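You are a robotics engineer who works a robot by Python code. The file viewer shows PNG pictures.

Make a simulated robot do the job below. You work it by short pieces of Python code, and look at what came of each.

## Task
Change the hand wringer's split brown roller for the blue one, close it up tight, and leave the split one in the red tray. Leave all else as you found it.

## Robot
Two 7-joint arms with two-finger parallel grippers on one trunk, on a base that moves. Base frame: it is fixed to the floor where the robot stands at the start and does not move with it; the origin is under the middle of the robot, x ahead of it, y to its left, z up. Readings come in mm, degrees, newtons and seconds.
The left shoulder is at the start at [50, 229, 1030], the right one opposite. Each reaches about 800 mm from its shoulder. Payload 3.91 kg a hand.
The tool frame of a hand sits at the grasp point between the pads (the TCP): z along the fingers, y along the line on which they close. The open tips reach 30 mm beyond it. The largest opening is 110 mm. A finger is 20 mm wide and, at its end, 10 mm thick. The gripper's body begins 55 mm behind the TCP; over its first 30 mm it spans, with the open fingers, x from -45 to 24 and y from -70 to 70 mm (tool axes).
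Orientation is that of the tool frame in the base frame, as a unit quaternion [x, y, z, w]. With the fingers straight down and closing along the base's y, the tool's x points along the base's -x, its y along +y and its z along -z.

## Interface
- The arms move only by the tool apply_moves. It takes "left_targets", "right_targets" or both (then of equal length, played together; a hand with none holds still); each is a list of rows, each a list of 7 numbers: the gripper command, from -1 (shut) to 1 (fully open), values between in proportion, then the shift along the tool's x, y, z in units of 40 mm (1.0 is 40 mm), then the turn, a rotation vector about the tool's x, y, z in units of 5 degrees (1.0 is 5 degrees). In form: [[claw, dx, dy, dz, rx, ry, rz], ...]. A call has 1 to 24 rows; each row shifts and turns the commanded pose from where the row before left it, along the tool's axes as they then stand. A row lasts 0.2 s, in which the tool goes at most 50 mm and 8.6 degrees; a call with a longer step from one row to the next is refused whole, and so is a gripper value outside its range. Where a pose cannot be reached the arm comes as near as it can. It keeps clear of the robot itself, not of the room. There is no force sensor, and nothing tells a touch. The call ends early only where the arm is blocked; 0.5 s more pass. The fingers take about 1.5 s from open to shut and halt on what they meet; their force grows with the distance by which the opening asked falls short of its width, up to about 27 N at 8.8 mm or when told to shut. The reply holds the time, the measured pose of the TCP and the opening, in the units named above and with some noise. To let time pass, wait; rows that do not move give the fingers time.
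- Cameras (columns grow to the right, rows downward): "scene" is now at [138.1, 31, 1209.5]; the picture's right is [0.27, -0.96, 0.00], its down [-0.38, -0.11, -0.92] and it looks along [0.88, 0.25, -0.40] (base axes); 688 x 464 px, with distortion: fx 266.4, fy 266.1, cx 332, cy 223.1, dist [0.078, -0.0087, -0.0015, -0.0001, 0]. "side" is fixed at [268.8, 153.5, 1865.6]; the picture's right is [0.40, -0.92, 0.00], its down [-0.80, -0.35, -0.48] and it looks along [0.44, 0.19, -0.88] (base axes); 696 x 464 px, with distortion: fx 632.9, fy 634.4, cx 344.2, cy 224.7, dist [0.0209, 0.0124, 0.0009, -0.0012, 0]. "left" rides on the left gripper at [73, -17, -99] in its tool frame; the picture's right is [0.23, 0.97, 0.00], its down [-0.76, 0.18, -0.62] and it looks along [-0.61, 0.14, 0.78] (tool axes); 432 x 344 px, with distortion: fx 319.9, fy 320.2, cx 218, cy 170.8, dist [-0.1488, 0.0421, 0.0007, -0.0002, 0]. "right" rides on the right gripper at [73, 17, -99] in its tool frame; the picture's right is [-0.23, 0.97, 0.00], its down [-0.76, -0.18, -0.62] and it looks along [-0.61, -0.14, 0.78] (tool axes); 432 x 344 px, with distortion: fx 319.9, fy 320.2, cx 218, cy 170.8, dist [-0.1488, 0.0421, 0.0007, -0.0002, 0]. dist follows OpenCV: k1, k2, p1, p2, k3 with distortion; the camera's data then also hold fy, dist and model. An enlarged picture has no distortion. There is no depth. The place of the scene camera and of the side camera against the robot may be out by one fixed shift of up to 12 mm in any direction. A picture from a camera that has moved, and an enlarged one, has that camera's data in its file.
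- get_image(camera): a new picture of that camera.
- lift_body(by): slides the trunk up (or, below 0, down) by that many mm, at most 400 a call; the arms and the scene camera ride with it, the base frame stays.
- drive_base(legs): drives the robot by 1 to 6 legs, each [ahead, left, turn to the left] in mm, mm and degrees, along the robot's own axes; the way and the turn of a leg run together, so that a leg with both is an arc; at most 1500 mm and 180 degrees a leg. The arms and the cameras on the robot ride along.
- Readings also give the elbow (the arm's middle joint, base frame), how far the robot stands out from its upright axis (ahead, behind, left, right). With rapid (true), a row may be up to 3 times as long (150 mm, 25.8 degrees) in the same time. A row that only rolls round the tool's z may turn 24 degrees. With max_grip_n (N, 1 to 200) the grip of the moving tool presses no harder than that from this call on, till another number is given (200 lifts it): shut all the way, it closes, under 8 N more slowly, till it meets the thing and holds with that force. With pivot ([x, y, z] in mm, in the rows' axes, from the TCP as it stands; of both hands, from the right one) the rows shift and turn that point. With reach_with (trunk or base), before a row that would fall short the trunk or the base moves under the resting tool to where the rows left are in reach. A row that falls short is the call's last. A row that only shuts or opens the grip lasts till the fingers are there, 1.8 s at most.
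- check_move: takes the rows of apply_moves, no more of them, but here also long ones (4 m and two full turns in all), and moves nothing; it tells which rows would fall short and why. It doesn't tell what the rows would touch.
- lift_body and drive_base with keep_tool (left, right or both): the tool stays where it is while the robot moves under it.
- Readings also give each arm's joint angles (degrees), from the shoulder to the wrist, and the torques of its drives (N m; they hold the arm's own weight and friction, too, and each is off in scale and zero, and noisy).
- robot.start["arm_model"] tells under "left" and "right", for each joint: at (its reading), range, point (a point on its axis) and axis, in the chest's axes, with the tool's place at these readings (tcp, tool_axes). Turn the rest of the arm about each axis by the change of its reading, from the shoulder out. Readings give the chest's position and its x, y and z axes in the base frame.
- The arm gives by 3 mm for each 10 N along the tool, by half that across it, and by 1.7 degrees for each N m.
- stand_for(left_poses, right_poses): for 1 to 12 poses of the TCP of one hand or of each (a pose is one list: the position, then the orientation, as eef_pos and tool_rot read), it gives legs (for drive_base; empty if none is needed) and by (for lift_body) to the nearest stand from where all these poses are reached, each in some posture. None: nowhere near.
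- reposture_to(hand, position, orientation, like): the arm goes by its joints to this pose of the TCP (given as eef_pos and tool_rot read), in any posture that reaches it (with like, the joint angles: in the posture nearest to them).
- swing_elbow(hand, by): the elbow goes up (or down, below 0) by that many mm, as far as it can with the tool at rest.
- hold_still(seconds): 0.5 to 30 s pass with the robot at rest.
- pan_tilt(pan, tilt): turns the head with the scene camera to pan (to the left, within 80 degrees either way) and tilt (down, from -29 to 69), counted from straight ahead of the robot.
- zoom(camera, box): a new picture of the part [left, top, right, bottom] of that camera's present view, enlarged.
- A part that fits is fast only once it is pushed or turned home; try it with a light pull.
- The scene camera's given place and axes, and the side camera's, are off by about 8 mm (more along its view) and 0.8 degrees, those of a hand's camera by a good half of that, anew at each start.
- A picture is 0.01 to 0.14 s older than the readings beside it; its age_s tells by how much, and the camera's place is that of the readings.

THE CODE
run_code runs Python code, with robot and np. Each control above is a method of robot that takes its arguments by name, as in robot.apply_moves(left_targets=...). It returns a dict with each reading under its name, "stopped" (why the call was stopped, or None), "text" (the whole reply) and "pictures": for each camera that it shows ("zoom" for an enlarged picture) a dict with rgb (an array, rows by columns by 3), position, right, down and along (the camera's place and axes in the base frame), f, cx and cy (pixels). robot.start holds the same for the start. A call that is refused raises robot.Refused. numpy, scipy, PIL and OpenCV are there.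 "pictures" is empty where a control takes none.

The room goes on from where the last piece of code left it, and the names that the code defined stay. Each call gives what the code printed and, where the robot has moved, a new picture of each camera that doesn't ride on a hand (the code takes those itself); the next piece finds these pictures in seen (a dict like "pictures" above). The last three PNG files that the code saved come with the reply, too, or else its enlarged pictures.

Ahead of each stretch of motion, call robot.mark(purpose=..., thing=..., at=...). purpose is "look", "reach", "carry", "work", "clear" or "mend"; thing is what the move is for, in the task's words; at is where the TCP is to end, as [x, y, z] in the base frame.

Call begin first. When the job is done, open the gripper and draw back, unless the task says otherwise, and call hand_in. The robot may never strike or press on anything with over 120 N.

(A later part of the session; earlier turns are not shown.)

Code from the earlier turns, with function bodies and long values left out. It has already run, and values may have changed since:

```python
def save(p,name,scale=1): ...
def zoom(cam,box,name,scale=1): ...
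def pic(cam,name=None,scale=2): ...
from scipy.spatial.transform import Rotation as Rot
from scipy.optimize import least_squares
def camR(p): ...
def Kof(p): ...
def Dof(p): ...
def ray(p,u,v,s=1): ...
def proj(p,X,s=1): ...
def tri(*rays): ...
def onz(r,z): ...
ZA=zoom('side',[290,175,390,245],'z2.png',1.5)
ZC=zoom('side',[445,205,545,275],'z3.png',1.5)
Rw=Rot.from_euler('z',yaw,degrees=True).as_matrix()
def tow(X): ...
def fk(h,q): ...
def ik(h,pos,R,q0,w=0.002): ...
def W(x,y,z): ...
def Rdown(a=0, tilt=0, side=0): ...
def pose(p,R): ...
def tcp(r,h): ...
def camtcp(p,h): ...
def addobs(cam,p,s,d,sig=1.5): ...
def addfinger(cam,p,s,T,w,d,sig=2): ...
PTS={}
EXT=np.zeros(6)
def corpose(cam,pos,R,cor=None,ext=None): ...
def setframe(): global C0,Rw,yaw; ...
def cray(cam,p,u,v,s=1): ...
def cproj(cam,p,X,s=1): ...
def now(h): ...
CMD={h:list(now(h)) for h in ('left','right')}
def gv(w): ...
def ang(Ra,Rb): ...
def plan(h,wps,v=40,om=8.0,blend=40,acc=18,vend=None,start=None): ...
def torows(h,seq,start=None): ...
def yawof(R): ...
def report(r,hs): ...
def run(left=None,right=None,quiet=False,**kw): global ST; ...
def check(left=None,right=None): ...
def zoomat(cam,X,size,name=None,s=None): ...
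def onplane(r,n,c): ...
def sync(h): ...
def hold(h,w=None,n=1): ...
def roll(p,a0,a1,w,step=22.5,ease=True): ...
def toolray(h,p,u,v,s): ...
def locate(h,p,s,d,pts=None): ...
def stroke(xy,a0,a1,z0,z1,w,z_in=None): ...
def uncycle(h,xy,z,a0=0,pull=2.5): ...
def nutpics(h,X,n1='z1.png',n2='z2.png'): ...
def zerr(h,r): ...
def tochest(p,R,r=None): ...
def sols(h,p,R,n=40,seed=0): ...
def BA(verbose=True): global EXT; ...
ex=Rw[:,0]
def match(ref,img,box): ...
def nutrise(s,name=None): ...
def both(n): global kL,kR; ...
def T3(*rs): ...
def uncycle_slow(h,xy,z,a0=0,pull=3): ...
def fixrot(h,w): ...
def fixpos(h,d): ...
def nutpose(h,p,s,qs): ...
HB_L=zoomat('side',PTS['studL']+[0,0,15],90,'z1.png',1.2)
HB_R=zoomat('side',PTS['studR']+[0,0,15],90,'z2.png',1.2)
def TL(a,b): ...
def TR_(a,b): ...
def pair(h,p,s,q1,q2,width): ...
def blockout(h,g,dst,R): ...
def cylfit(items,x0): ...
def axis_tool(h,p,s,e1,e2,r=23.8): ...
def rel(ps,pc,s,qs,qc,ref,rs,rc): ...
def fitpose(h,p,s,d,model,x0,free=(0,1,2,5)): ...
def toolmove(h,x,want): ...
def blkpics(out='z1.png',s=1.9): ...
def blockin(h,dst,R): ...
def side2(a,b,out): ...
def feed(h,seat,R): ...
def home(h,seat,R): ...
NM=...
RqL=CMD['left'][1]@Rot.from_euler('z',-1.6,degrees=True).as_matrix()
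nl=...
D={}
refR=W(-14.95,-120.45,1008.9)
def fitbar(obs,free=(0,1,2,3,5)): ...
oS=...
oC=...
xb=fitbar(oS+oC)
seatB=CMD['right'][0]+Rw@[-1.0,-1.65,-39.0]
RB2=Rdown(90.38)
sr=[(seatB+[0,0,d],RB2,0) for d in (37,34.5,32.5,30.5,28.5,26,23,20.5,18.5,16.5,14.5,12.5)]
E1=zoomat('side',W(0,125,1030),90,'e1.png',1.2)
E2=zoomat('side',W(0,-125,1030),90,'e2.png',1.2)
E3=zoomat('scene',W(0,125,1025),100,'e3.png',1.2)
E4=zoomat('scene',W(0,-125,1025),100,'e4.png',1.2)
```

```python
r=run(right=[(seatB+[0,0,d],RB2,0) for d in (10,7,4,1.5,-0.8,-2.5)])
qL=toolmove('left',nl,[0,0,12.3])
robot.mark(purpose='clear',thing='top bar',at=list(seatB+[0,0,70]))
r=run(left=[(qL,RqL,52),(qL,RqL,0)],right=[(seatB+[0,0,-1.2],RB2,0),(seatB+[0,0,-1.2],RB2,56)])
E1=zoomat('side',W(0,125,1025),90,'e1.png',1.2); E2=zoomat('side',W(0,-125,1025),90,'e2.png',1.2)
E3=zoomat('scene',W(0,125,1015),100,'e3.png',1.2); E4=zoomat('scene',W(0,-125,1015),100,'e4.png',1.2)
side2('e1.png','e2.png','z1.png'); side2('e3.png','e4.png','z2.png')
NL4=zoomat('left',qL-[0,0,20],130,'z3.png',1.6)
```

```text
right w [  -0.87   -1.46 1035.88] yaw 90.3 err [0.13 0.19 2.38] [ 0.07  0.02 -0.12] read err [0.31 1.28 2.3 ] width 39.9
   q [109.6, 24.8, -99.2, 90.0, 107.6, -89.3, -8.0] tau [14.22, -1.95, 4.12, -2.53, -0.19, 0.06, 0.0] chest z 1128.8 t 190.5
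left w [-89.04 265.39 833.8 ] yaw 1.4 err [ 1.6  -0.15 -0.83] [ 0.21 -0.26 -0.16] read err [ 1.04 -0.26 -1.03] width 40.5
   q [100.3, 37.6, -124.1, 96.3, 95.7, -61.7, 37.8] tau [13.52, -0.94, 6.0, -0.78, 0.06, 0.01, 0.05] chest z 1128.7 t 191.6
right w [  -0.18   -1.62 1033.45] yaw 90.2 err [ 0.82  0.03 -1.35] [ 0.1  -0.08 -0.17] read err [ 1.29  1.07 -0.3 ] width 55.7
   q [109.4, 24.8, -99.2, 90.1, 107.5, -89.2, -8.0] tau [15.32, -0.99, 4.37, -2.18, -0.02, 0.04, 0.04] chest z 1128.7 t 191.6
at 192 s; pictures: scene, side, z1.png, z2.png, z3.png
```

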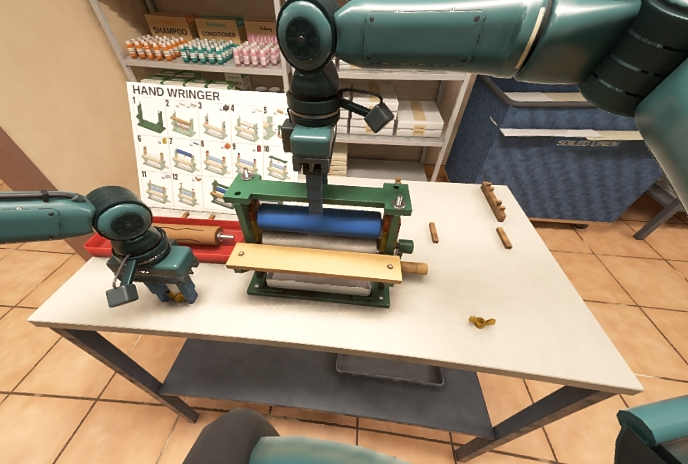

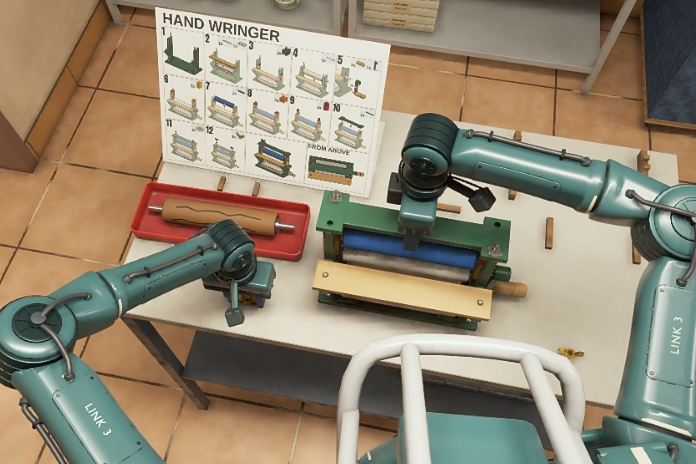

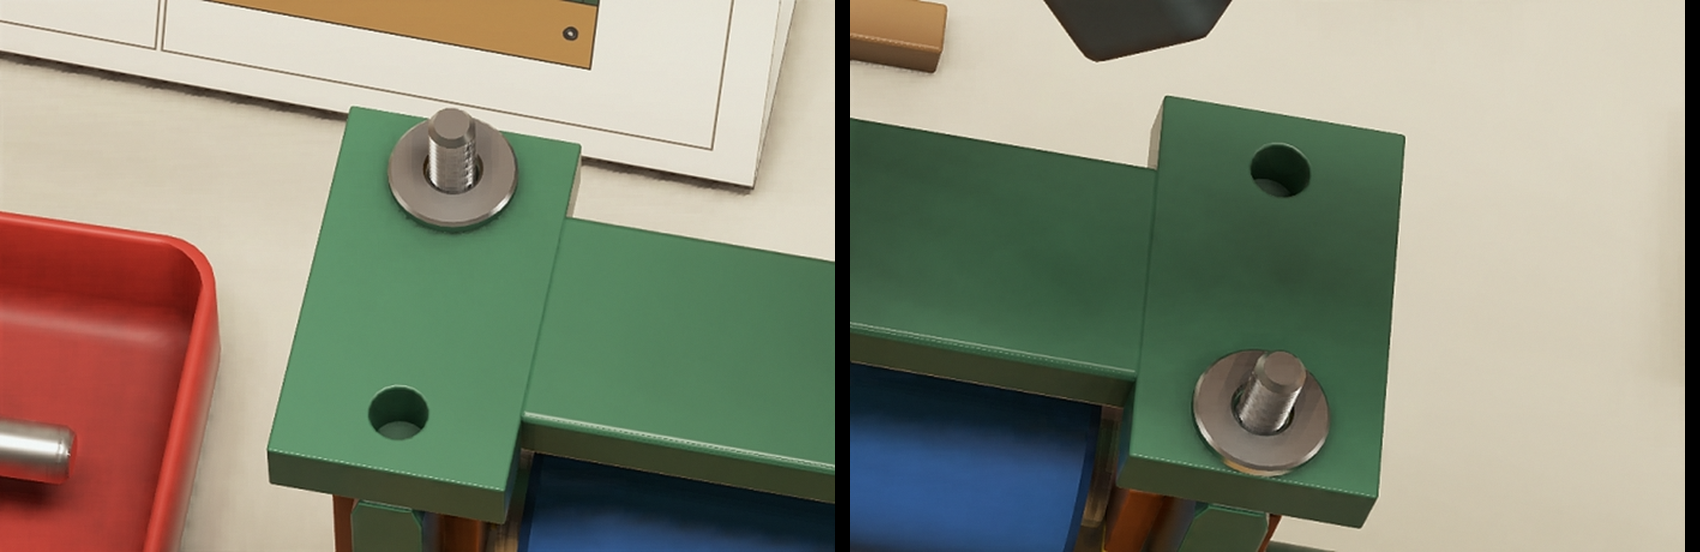

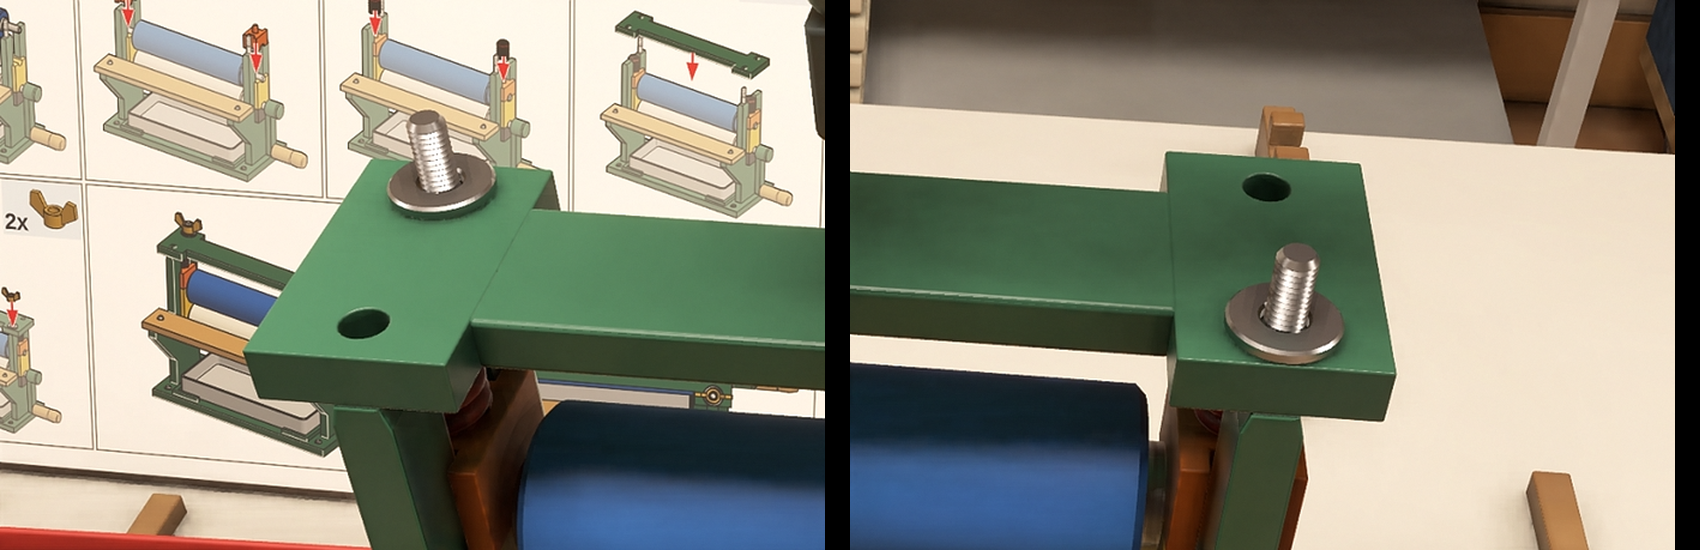

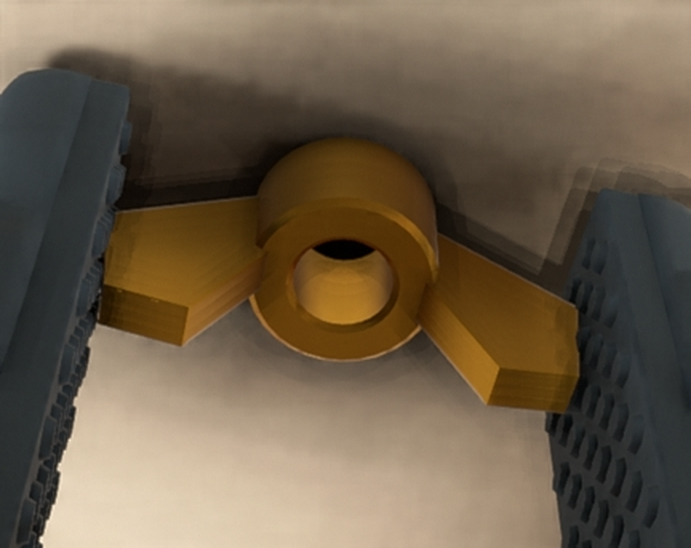

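```python
fitbar([('side',E1,1.2,dict(FL=(268,451),FL2=(505,491),BL=(351,106),BL2=(581,144),holeL=(398,412))),('side',E2,1.2,dict(FR2=(280,455),FR=(527,497),BR2=(315,96),BR=(556,136),holeR=(430,170)))])
nl=fitpose('left',NL4,1.6,{'in-':(189,305),'if-':(182,346),'on-':(103,285),'of-':(99,324),'in+':(497,367),'if+':(485,406),'on+':(578,376),'of+':(565,412)},NM,[0,0,12,0,0,0])
fixrot('right',[0.05,0,-0.14]); fixpos('right',[0.9,0.3,-0.5]); fixrot('left',[0.15,-0.15,-0.12]); fixpos('left',[1.3,-0.2,-0.3])
hNR=W(-77.2,-301,882); hSL=np.r_[PTS['studL'][:2],1083.]
sr=plan('right',[(CMD['right'][0]+[0,0,75],None,56),(W(-55,-265,1095),Rdown(140),58),(hNR+[0,0,30],Rdown(180),58),(hNR,None,None)],v=44,acc=14,blend=45)
sl=hold('left',0,2)+plan('left',[(CMD['left'][0]+[0,0,60],None,0),(W(-60,235,1100),Rdown(0),None),(hSL+[0,0,28],None,None),(hSL,None,None)],v=36,acc=11,blend=40,vend=4)
print(len(sl),len(sr))
for a_,b_ in zip(sl,sr+[sr[-1]]*9): print(tow(a_[0]),tow(b_[0]))
check(left=sl,right=sr)
```

```text
[-0.01 -0.22  0.61  0.29  0.    0.16] rms 0.09
left pose in tool [-0.85 -0.14 11.64  0.    0.   -0.07] rms 0.13
18 17
[-89.34 265.34 834.33] [  -0.1    -1.35 1047.77]
[-89.34 265.34 834.33] [  -0.11   -1.4  1074.49]
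[-89.34 265.34 844.77] [  -2.49  -12.82 1101.53]
[-89.34 265.33 865.44] [  -9.66  -47.25 1106.81]
[-88.15 264.11 896.11] [ -18.26  -88.57 1104.57]
[-84.21 260.03 930.29] [ -26.86 -129.88 1102.33]
[-79.35 255.01 964.33] [ -35.47 -171.2  1100.09]
[-74.5  249.99 998.37] [ -44.07 -212.51 1097.85]
[ -69.64  244.97 1032.41] [ -52.06 -248.87 1090.77]
[ -64.69  239.81 1066.26] [ -58.05 -269.28 1068.16]
[ -55.22  228.24 1091.26] [ -62.48 -277.14 1033.3 ]
[ -38.81  206.83 1102.68] [ -66.81 -284.16  997.63]
[ -18.05  179.25 1105.57] [ -71.03 -291.    962.85]
[   0.85  154.13 1108.08] [ -74.54 -296.68  933.94]
[  15.98  134.02 1109.96] [ -76.84 -300.42  911.01]
[  22.42  125.46 1102.32] [ -77.2  -301.    892.82]
[  22.81  124.94 1089.94] [ -77.2 -301.   882. ]
[  22.81  124.94 1083.  ] [ -77.2 -301.   882. ]
every row is in reach
at 192 s; pictures: scene, side
```

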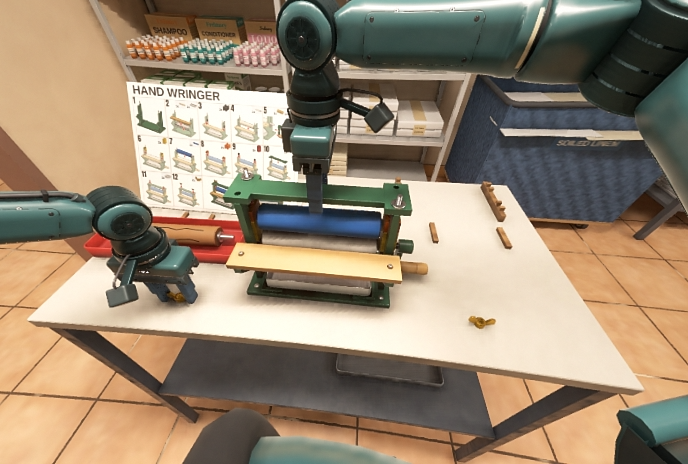

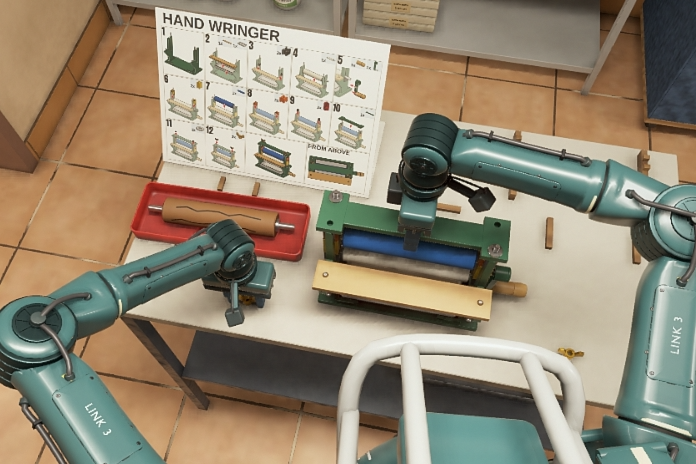

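```python
robot.mark(purpose='carry',thing='left wing nut',at=list(np.r_[PTS['studL'][:2],1064]))
r=run(left=sl,right=sr)
NR2=zoomat('right',W(-77,-301,815),130,'z1.png',1.6); NL5=zoomat('left',PTS['studL']+[0,0,8],170,'z2.png',2.2)
E3=zoomat('scene',PTS['studL']+[0,0,8],90,'z3.png',1.5)
```

```text
left w [  22.01  124.41 1083.07] yaw 0.0 err [-0.79 -0.54  0.07] [0.01 0.1  0.01] read err [-0.18 -0.02 -0.3 ] width 40.5
   q [115.6, 7.8, -107.0, 62.2, 118.5, -91.0, 32.2] tau [15.27, 1.76, 5.31, -2.7, 0.02, 0.04, 0.08] chest z 1130.6 t 195.6
right w [ -74.57 -302.93  883.12] yaw -179.8 err [ 2.63 -1.93  1.12] [-0.02 -0.22  0.15] read err [ 1.15 -1.81  0.5 ] width 57.9
   q [90.7, 87.5, -103.5, 132.0, 81.2, -80.4, -116.3] tau [5.63, -0.92, 3.32, 0.6, -0.11, 0.15, -0.01] chest z 1130.6 t 195.6
at 196 s; pictures: scene, side, z1.png, z2.png, z3.png
```

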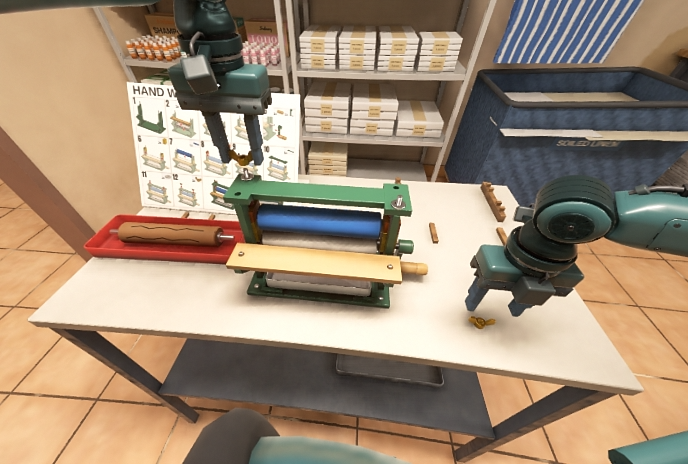

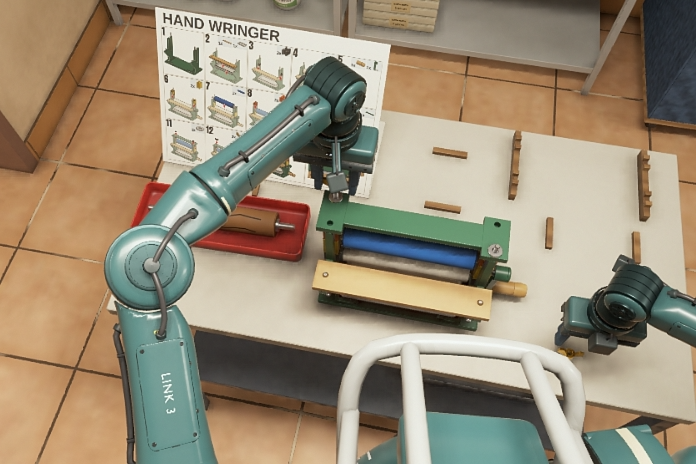

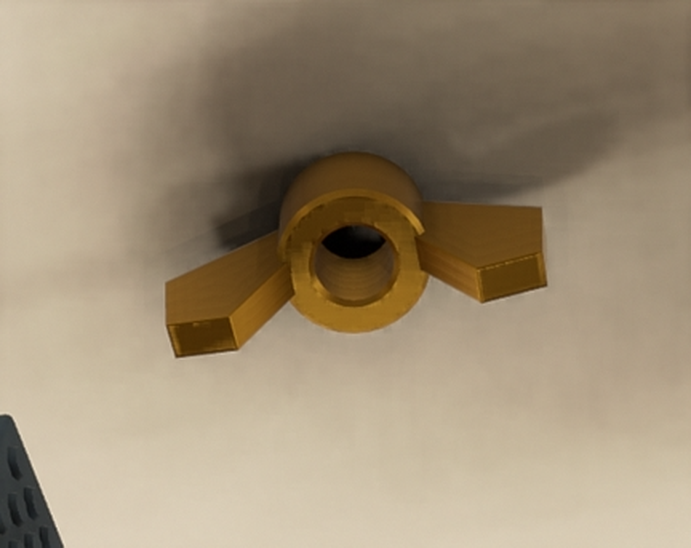

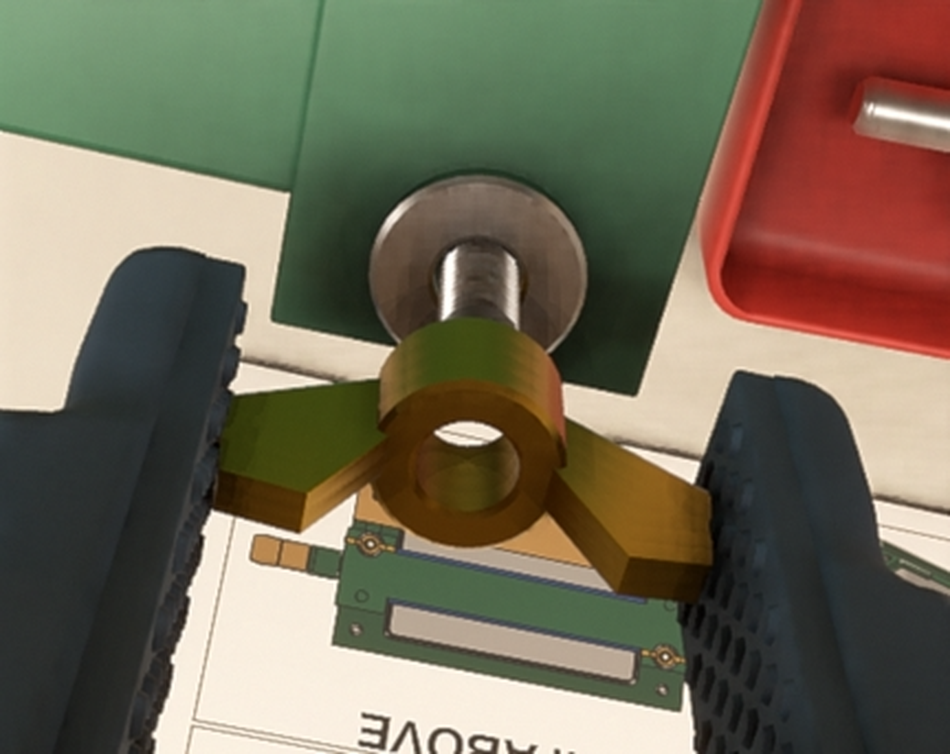

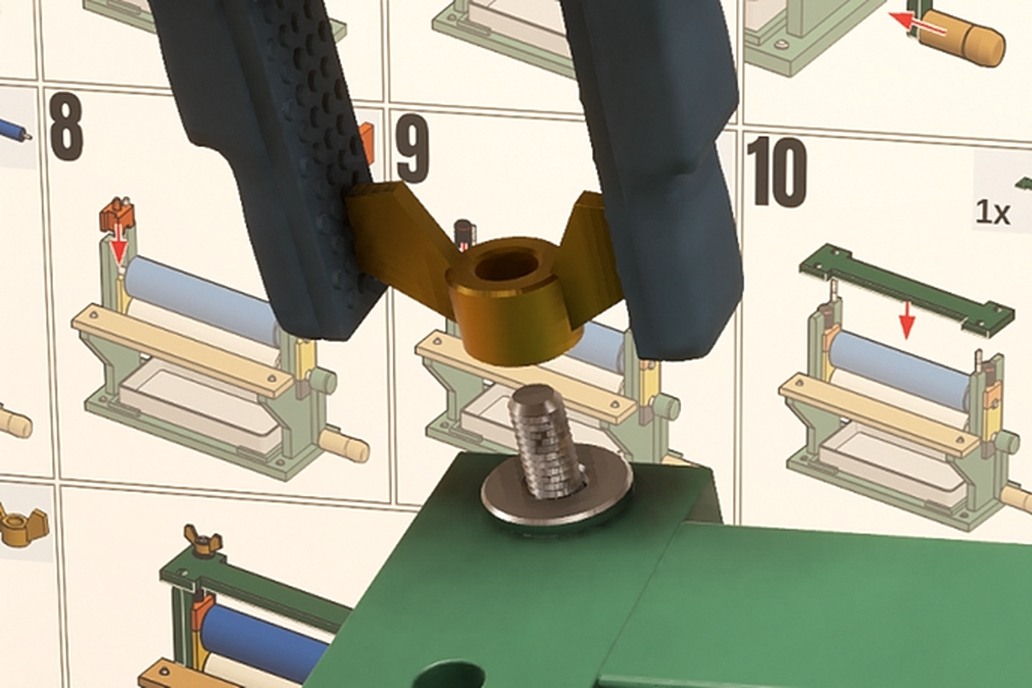

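```python
def handpos(h,hp,hs,hd,sp,ss,sref,sd,w):
    """hand position from its own view of known points and the head camera's view of its pad corners"""
    t,R=camtcp(hp,h); R=CMD[h][1]; rs=[]
    t0,R0_=camtcp(hp,h)
    for k,q in hd.items():
        o,d=toolray(h,hp,*q,hs); P_=PTS[k] if isinstance(k,str) else np.array(k); rs.append((P_-R@o,-(R@d)))
    k,q=sref; o,d=cray('scene',sp,*q,ss); e=(PTS[k]-o)-d*((PTS[k]-o)@d)
    for (sx,sy),q in sd.items():
        o,d=cray('scene',sp,*q,ss); rs.append((o+e-R@np.array([sx*(10+EXT[4]),sy*(w/2+EXT[3]),30+EXT[5]]),d))
    X,er=tri(*rs); print(h,tow(X),'vs cmd',Rw.T@(X-CMD[h][0]),np.round(er,2)); return X
XL=handpos('left',NL5,2.2,dict(BL2=(271,319),BL=(637,396)),E3,1.5,('studL',(533,393)),{(1,1):(349,341),(-1,1):(387,289),(1,-1):(638,359)},40.5)
print(tow(PTS['studL']))
nl=fitpose('left',NL5,2.2,{'in-':(307,493),'if-':(301,533),'on-':(219,471),'in+':(625,557),'if+':(615,595),'on+':(712,566)},NM,[0,0,12,0,0,0])
nr=fitpose('right',NR2,1.6,{'in-':(230,317),'if-':(239,350),'on-':(166,324),'of-':(175,358),'in+':(475,269),'if+':(481,303),'on+':(543,252),'of+':(548,286)},NM,[0,0,58,0,0,0])
```

```text
left [  22.67  124.87 1080.78] vs cmd [-0.14 -0.07 -2.22] [0.51 0.44 0.85 2.37 0.7 ]
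[  22.81  124.94 1038.67]
left pose in tool [-0.88 -0.19 11.49  0.    0.    0.04] rms 0.11
right pose in tool [-2.44 -1.02 61.4   0.    0.    1.06] rms 0.11
at 196 s; pictures: none, as the robot has not moved
```

```python
XL=handpos('left',NL5,2.2,dict(BL2=(271,319),BL=(637,396)),E3,1.5,('studL',(533,393)),{(1,1):(349,341),(1,-1):(638,359)},40.5)
for sx,sy in [(1,1),(-1,1),(1,-1)]: print(cproj('scene',E3,XL+CMD['left'][1]@[sx*9.75,sy*21.05,30],1.5))
print(cproj('scene',E3,PTS['studL'],1.5), cproj('scene',E3,XL+CMD['left'][1]@[-.88,-.19,11.5+12.1],1.5))
print([onz(toolray('left',NL5,*q,2.2),XL[2]-z) for q,z in [((478,278),1023.5),((271,319),1020.8),((637,396),1020.8)]])
```

```text
left [  22.64  124.38 1081.55] vs cmd [-0.17 -0.56 -1.45] [0.11 0.1  0.22 0.11]
[[348.82 344.85]]
[[400.98 275.64]]
[[639.64 362.75]]
[[534.05 396.25]] [[511.44 274.97]]
[array([-0.43,  0.29, 58.05]), array([-11.15, -19.37,  60.75]), array([-11.21,  20.17,  60.75])]
at 196 s; pictures: none, as the robot has not moved
```

```python
xyL=(CMD['left'][0]+Rw@[-0.3,0.65,0])[:2]; zL=CMD['left'][0][2]-17.35
nr2=nr.copy(); nr2[0]-=0.3
qR=toolmove('right',nr2,[0,0,13.2]); RqR=CMD['right'][1]@Rot.from_euler('z',1.0,degrees=True).as_matrix()
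sl=[(np.r_[xyL,zL+d],Rdown(0),0) for d in (15,12,10,8,5.5,3,1,-0.5,-1.5)]
r=run(left=sl,right=plan('right',[(qR,RqR,52)],v=12,acc=8,vend=3))
NR3=zoomat('right',qR-[0,0,20],130,'z1.png',1.6); NL6=zoomat('left',PTS['studL'],130,'z2.png',1.6)
print(nutrise('L','z3.png'))
```

```text
left w [  21.5   125.47 1063.76] yaw 0.1 err [-1.01 -0.12 -0.39] [0.09 0.13 0.1 ] read err [-1.38  0.46  0.15] width 40.5
   q [114.9, 8.2, -109.0, 64.1, 118.7, -88.3, 32.8] tau [15.11, 1.55, 5.52, -2.31, 0.13, 0.11, 0.03] chest z 1129.2 t 197.7
right w [ -78.81 -300.95  834.72] yaw 179.0 err [ 1.13 -0.97  0.92] [-0.14 -0.19 -0.04] read err [ 0.15 -0.7   2.  ] width 51.8
   q [84.4, 84.8, -107.3, 129.8, 74.3, -73.0, -112.9] tau [6.73, 0.22, 3.41, 0.76, -0.04, 0.07, 0.05] chest z 1129.2 t 197.7
(np.float64(4.596395011578876), 0.85, 0.99)
at 198 s; pictures: scene, side, z1.png, z2.png, z3.png
```

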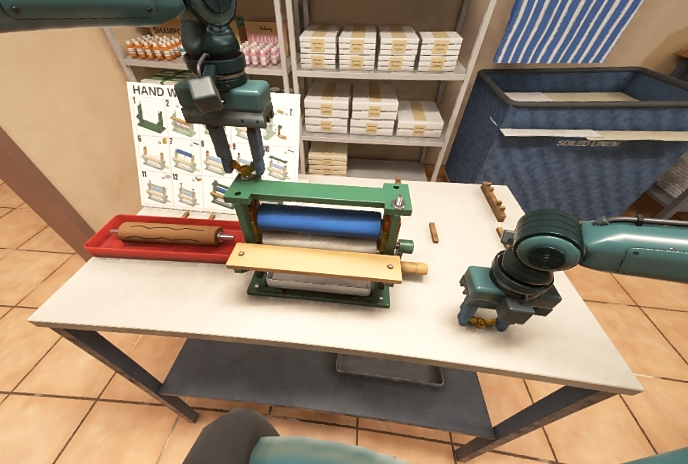

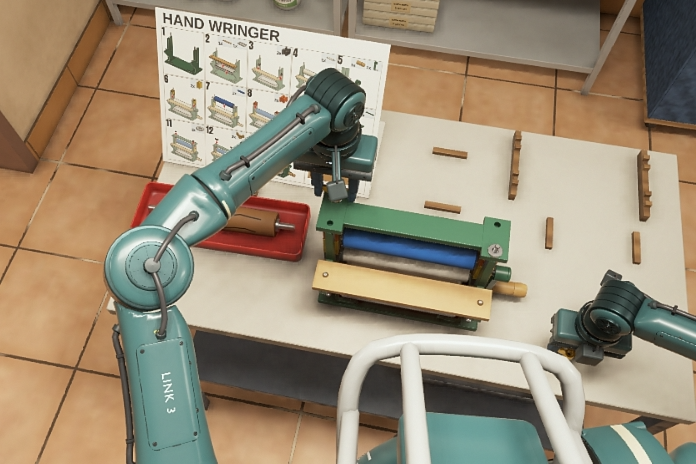

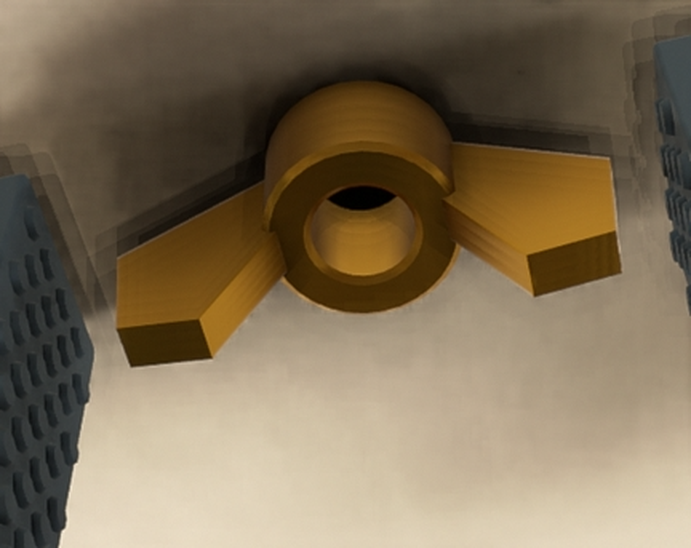

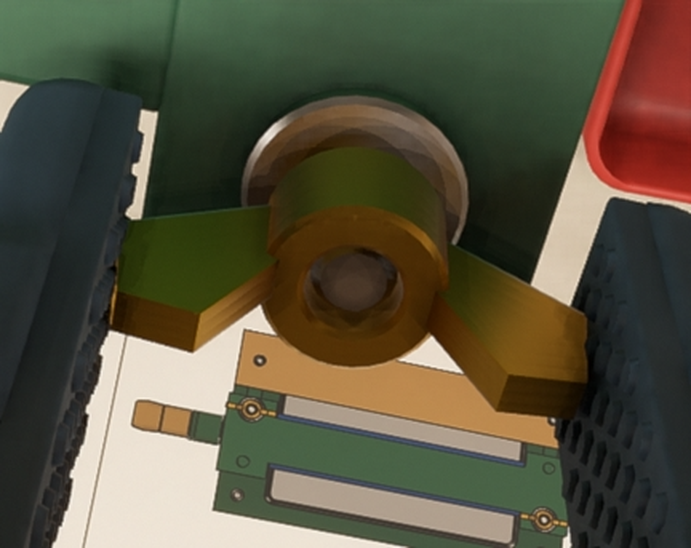

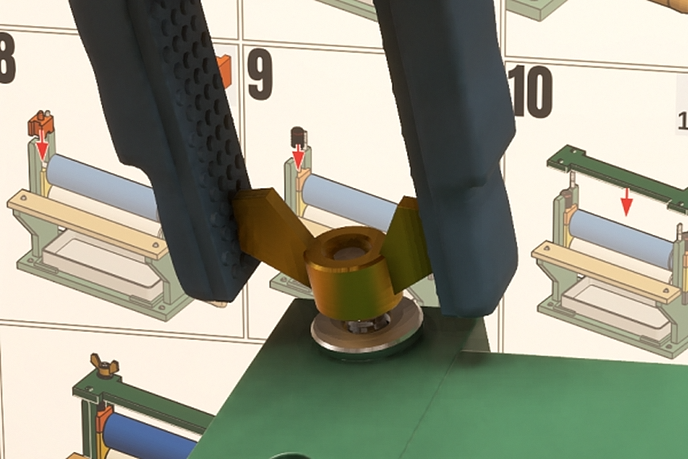

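```python
nr=fitpose('right',NR3,1.6,{'in-':(200,319),'if-':(213,358),'on-':(117,328),'of-':(129,367),'in+':(526,255),'if+':(534,297),'on+':(616,231),'of+':(622,273)},NM,[0,0,12,0,0,0])
qR=toolmove('right',nr,[0.3,0,13.0])
robot.mark(purpose='work',thing='left wing nut',at=list(np.r_[xyL,zL-3]))
z0=CMD['left'][0][2]
sl=[(np.r_[xyL,z0-1.3],Rdown(0),0)]+[(np.r_[xyL,z0-1.3],Rdown(-8*k),0) for k in (1,2,3)]+roll(np.r_[xyL,z0-1.3],-24,-172,0,step=19)+[(np.r_[xyL,z0-1.9],Rdown(-180),0)]
sr=[(qR,RqR,52)]*3+[(qR,RqR,0)]*3
r=run(left=sl,right=sr)
NR4=zoomat('right',qR-[0,0,20],130,'z1.png',1.6); NL6=zoomat('left',PTS['studL'],130,'z2.png',1.6)
print(nutrise('L','z3.png'))
```

```text
right pose in tool [ 0.89  0.8  13.35  0.    0.   -0.22] rms 0.13
left w [  24.6   125.59 1063.66] yaw 179.7 err [2.1  0.   1.41] [-0.05 -0.2  -0.32] read err [-0.16 -0.51  0.65] width 40.5
   q [106.2, 9.9, -93.5, 64.1, 104.5, -96.1, -144.3] tau [15.02, 0.69, 5.95, -0.31, 0.33, -0.36, 0.05] chest z 1129.8 t 200.7
right w [ -78.31 -300.78  832.64] yaw 178.8 err [ 1.05  0.02 -0.82] [-0.11 -0.1  -0.16] read err [-0.23  0.07  1.74] width 40.6
   q [84.9, 84.7, -108.3, 129.6, 74.0, -72.5, -112.8] tau [6.61, 0.16, 3.48, 1.04, -0.08, -0.02, 0.04] chest z 1129.8 t 200.7
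(np.float64(3.972503195149222), 0.87, 0.99)
at 201 s; pictures: scene, side, z1.png, z2.png, z3.png
```

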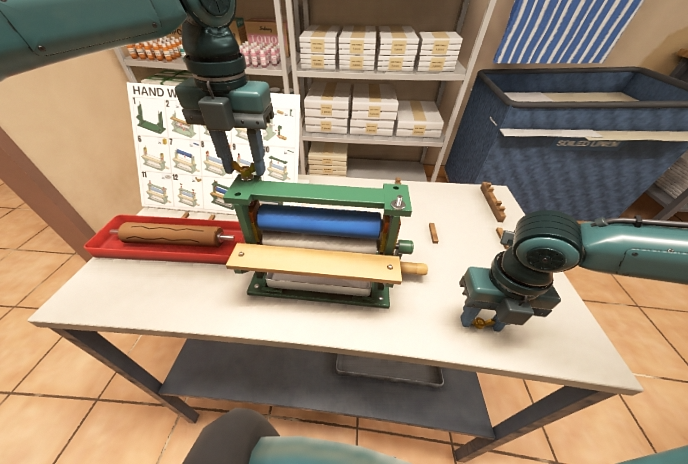

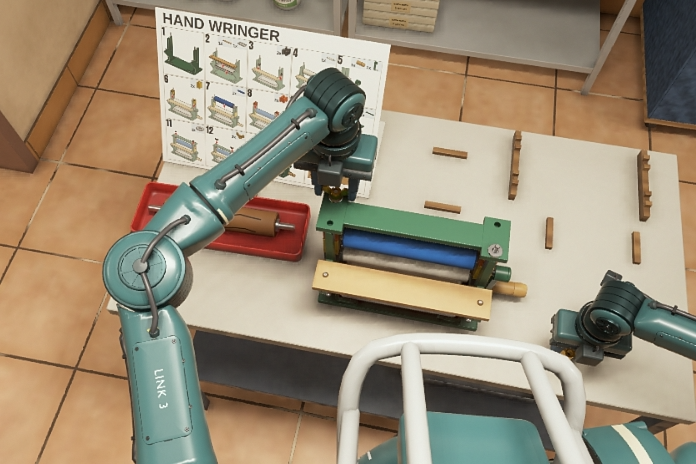

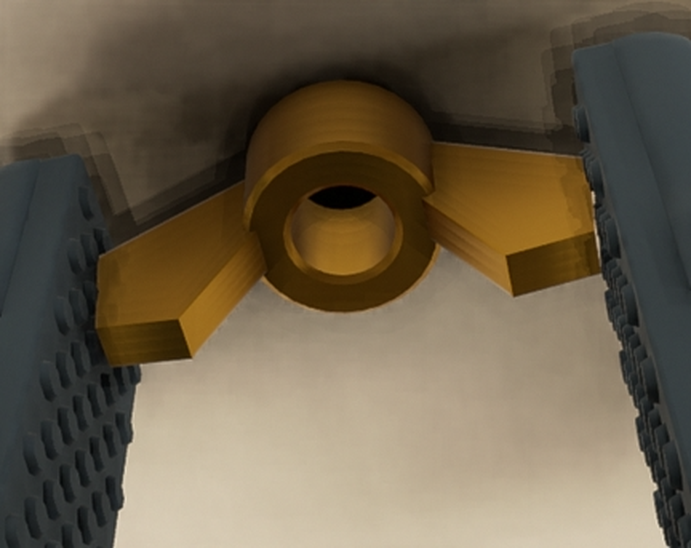

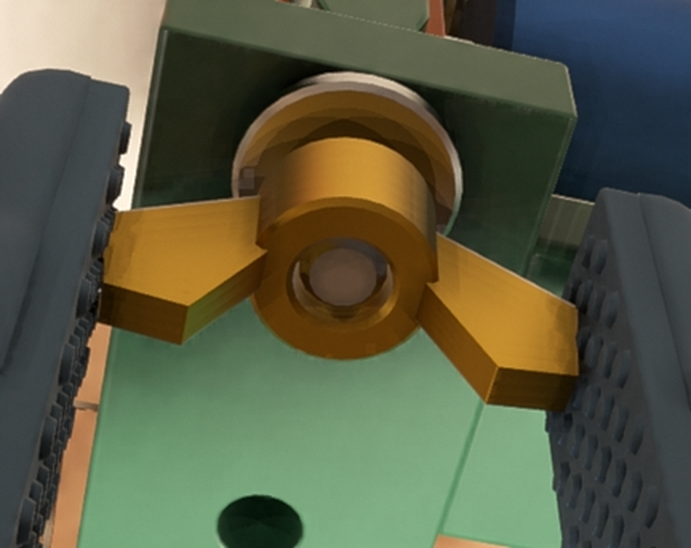

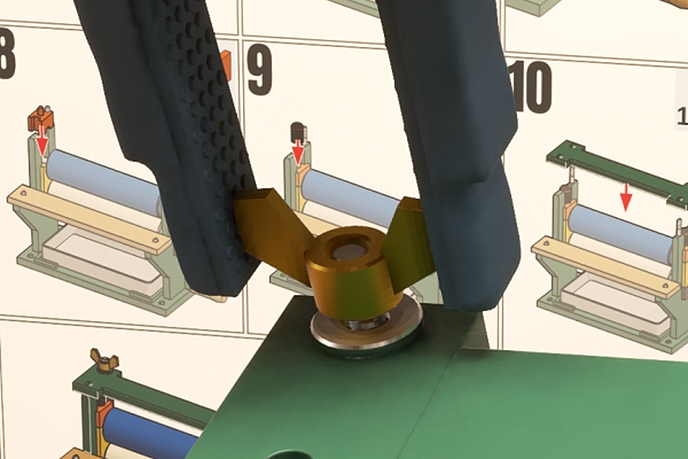

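```python
def incycle(h,xy,z,a0,slow=1,press=0.7,step=23.6):
    """regrip at a0 and turn clockwise by 180"""
    seq=hold(h,54,slow)+stroke(xy,a0-180,a0,CMD[h][0][2],z,54)
    seq+=[(seq[-1][0],seq[-1][1],0)]*slow
    seq+=stroke(xy,a0,a0-180,z,z-press-0.3,0,z_in=z-press)
    return seq
nr=fitpose('right',NR4,1.6,{'in-':(179,319),'if-':(192,358),'on-':(96,328),'of-':(108,367),'in+':(505,255),'if+':(513,297),'on+':(595,231),'of+':(600,273)},NM,[0,0,12,0,0,0])
fixrot('right',[-0.1,-0.13,-0.08]); fixpos('right',[0.8,-0.3,0.3])
mL=1; zLg=zL-0.3
hSR=np.r_[PTS['studR'][:2],1083.]
sr=plan('right',[(CMD['right'][0]+[0,0,60],None,0),(W(-62,-265,1100),Rdown(180),None),(hSR+[0,0,28],None,None),(hSR,None,None)],v=36,acc=11,blend=40,vend=4)
sl=incycle('left',xyL,zLg-0.625*mL,0,slow=3)
check(left=sl,right=sr)
robot.mark(purpose='carry',thing='right wing nut',at=list(np.r_[PTS['studR'][:2],1064]))
r=run(left=sl,right=sr); mL+=1
print(mL,nutrise('L','z1.png'))
NR5=zoomat('right',PTS['studR']+[0,0,8],190,'z2.png',2.2); E4=zoomat('scene',PTS['studR']+[0,0,8],90,'z3.png',1.5)
```

```text
right pose in tool [ 1.05 -0.02 12.26  0.    0.   -0.25] rms 0.13
every row is in reach
left w [  23.5   126.12 1064.12] yaw 180.0 err [0.99 0.52 0.39] [-0.2  -0.19 -0.  ] read err [-0.45 -0.45 -0.43] width 40.5
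   q [106.0, 10.1, -92.5, 64.2, 104.1, -96.8, -143.9] tau [15.09, 1.27, 5.35, -0.84, 0.29, -1.23, 0.02] chest z 1126.6 t 205.8
right w [ -22.95 -123.35 1083.52] yaw -179.8 err [0.05 1.73 0.52] [0.13 0.07 0.2 ] read err [-1.71  1.41  1.8 ] width 40.6
   q [112.5, 46.9, -90.6, 107.5, 109.7, -100.3, -99.3] tau [12.97, -2.84, 4.33, -2.25, -0.06, 0.02, 0.04] chest z 1126.6 t 205.8
2 (np.float64(3.610429103255565), 0.89, 1.0)
at 206 s; pictures: scene, side, z1.png, z2.png, z3.png
```

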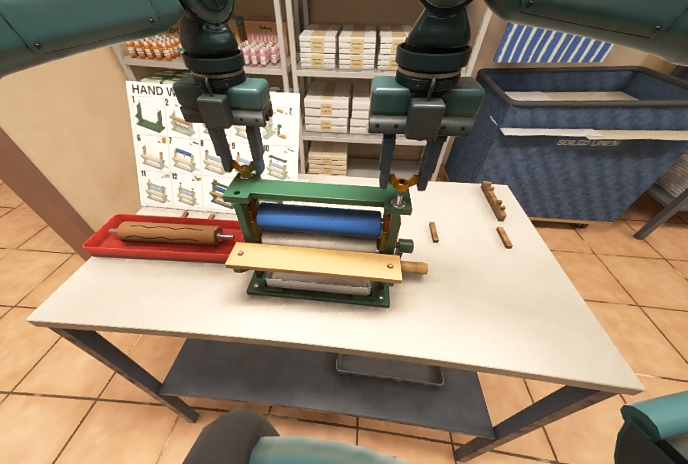

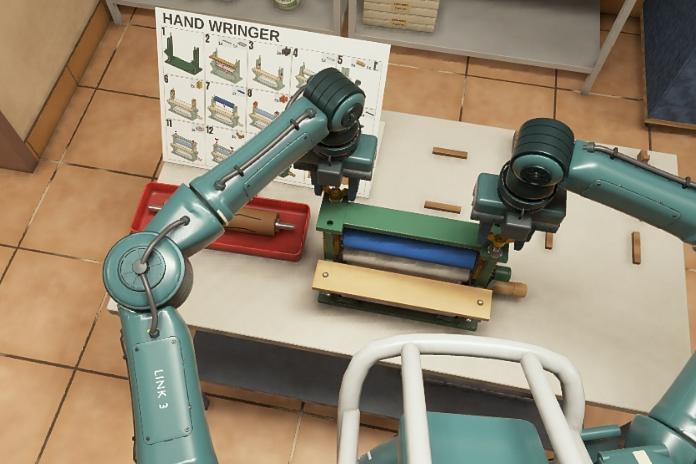

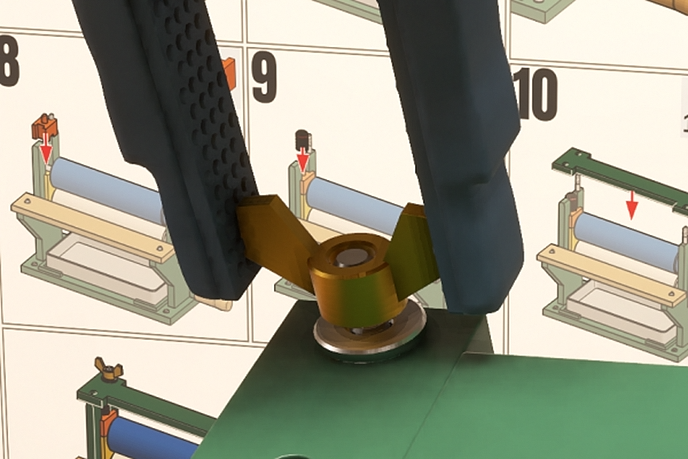

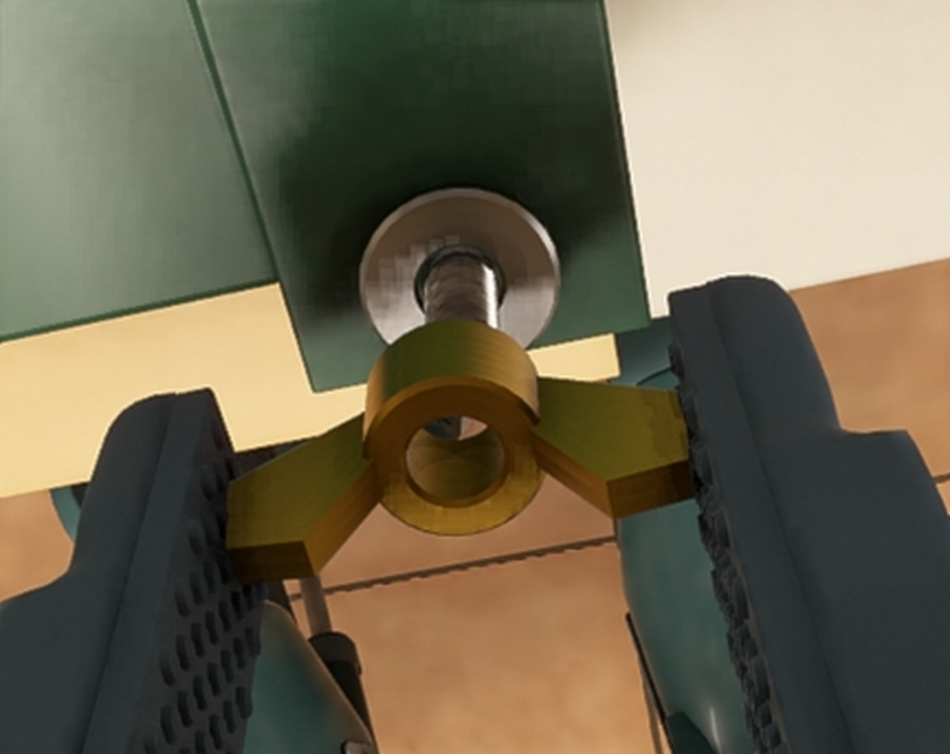

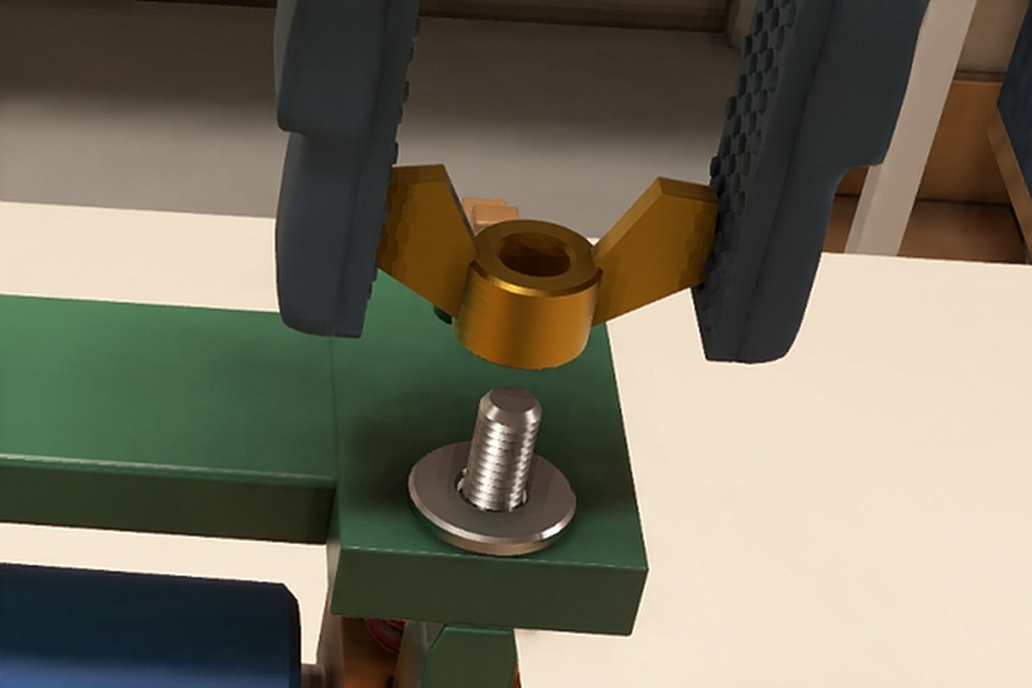

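```python
XR=handpos('right',NR5,2.2,dict(FR2=(313,392),FR=(651,326)),E4,1.5,('studR',(511,402)),{(-1,-1):(360,337),(-1,1):(706,360),(1,1):(690,289)},40.6)
print(tow(PTS['studR']))
nr=fitpose('right',NR5,2.2,{'in-':(304,541),'if-':(315,576),'on-':(226,549),'of-':(238,584),'in+':(607,482),'if+':(614,519),'on+':(690,459),'of+':(695,499)},NM,[0,0,12,0,0,0])
print([onz(toolray('right',NR5,*q,2.2),XR[2]-z) for q,z in [((460,281),1023.5),((313,392),1020.8),((651,326),1020.8)]])
print('nut-stud',Rw.T@(XR+CMD['right'][1]@nr[:3]-PTS['studR']))
```

```text
right [ -23.43 -124.29 1083.43] vs cmd [-0.43  0.8   0.43] [0.46 0.38 0.78 0.73 1.69]
[ -23.   -125.08 1038.65]
right pose in tool [ 1.29  0.06 11.99  0.    0.   -0.11] rms 0.13
[array([ 0.95,  1.09, 59.93]), array([-10.09, -18.71,  62.63]), array([-10.49,  20.74,  62.63])]
nut-stud [ 0.86  0.74 32.79]
at 206 s; pictures: none, as the robot has not moved
```

```python
xyR=(CMD['right'][0]+Rw@[-0.3,-0.85,0])[:2]; zR=CMD['right'][0][2]-19.0
xyL=xyL+0.25*ex[:2]
cyc=incycle('left',xyL,zLg-0.625*mL,0)
sr=hold('right')+[(np.r_[xyR,zR+d],Rdown(180),0) for d in (16,13,11,9,6,3,1,-0.3,-1.3)]; sr+=[sr[-1]]
robot.mark(purpose='work',thing='wing nuts',at=list(np.r_[xyR,zR-5]))
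r=run(left=cyc[:11],right=sr)
print(nutrise('R','z1.png')); a=zoomat('right',PTS['studR'],130,'z2.png',1.6); b=zoomat('left',PTS['studL'],130,'z3.png',1.6)
```

```text
left w [  22.17  125.95 1063.92] yaw 0.1 err [-0.58  0.36 -0.18] [-0.19  0.1   0.08] read err [-1.95 -0.08  0.2 ] width 40.5
   q [114.5, 8.5, -108.3, 64.1, 118.1, -88.5, 32.9] tau [15.66, 2.43, 4.75, -2.87, -0.19, -0.48, 0.06] chest z 1130.6 t 209.4
right w [ -24.72 -125.45 1064.14] yaw -179.9 err [-1.42  0.48  1.44] [0.08 0.01 0.1 ] read err [-0.33  0.6   1.9 ] width 40.6
   q [110.3, 47.8, -91.5, 109.5, 107.5, -98.1, -98.8] tau [11.42, -2.89, 3.46, -1.72, -0.08, -0.1, 0.06] chest z 1130.6 t 209.4
(np.float64(4.642856773874182), 0.87, 1.0)
at 209 s; pictures: scene, side, z1.png, z2.png, z3.png
```

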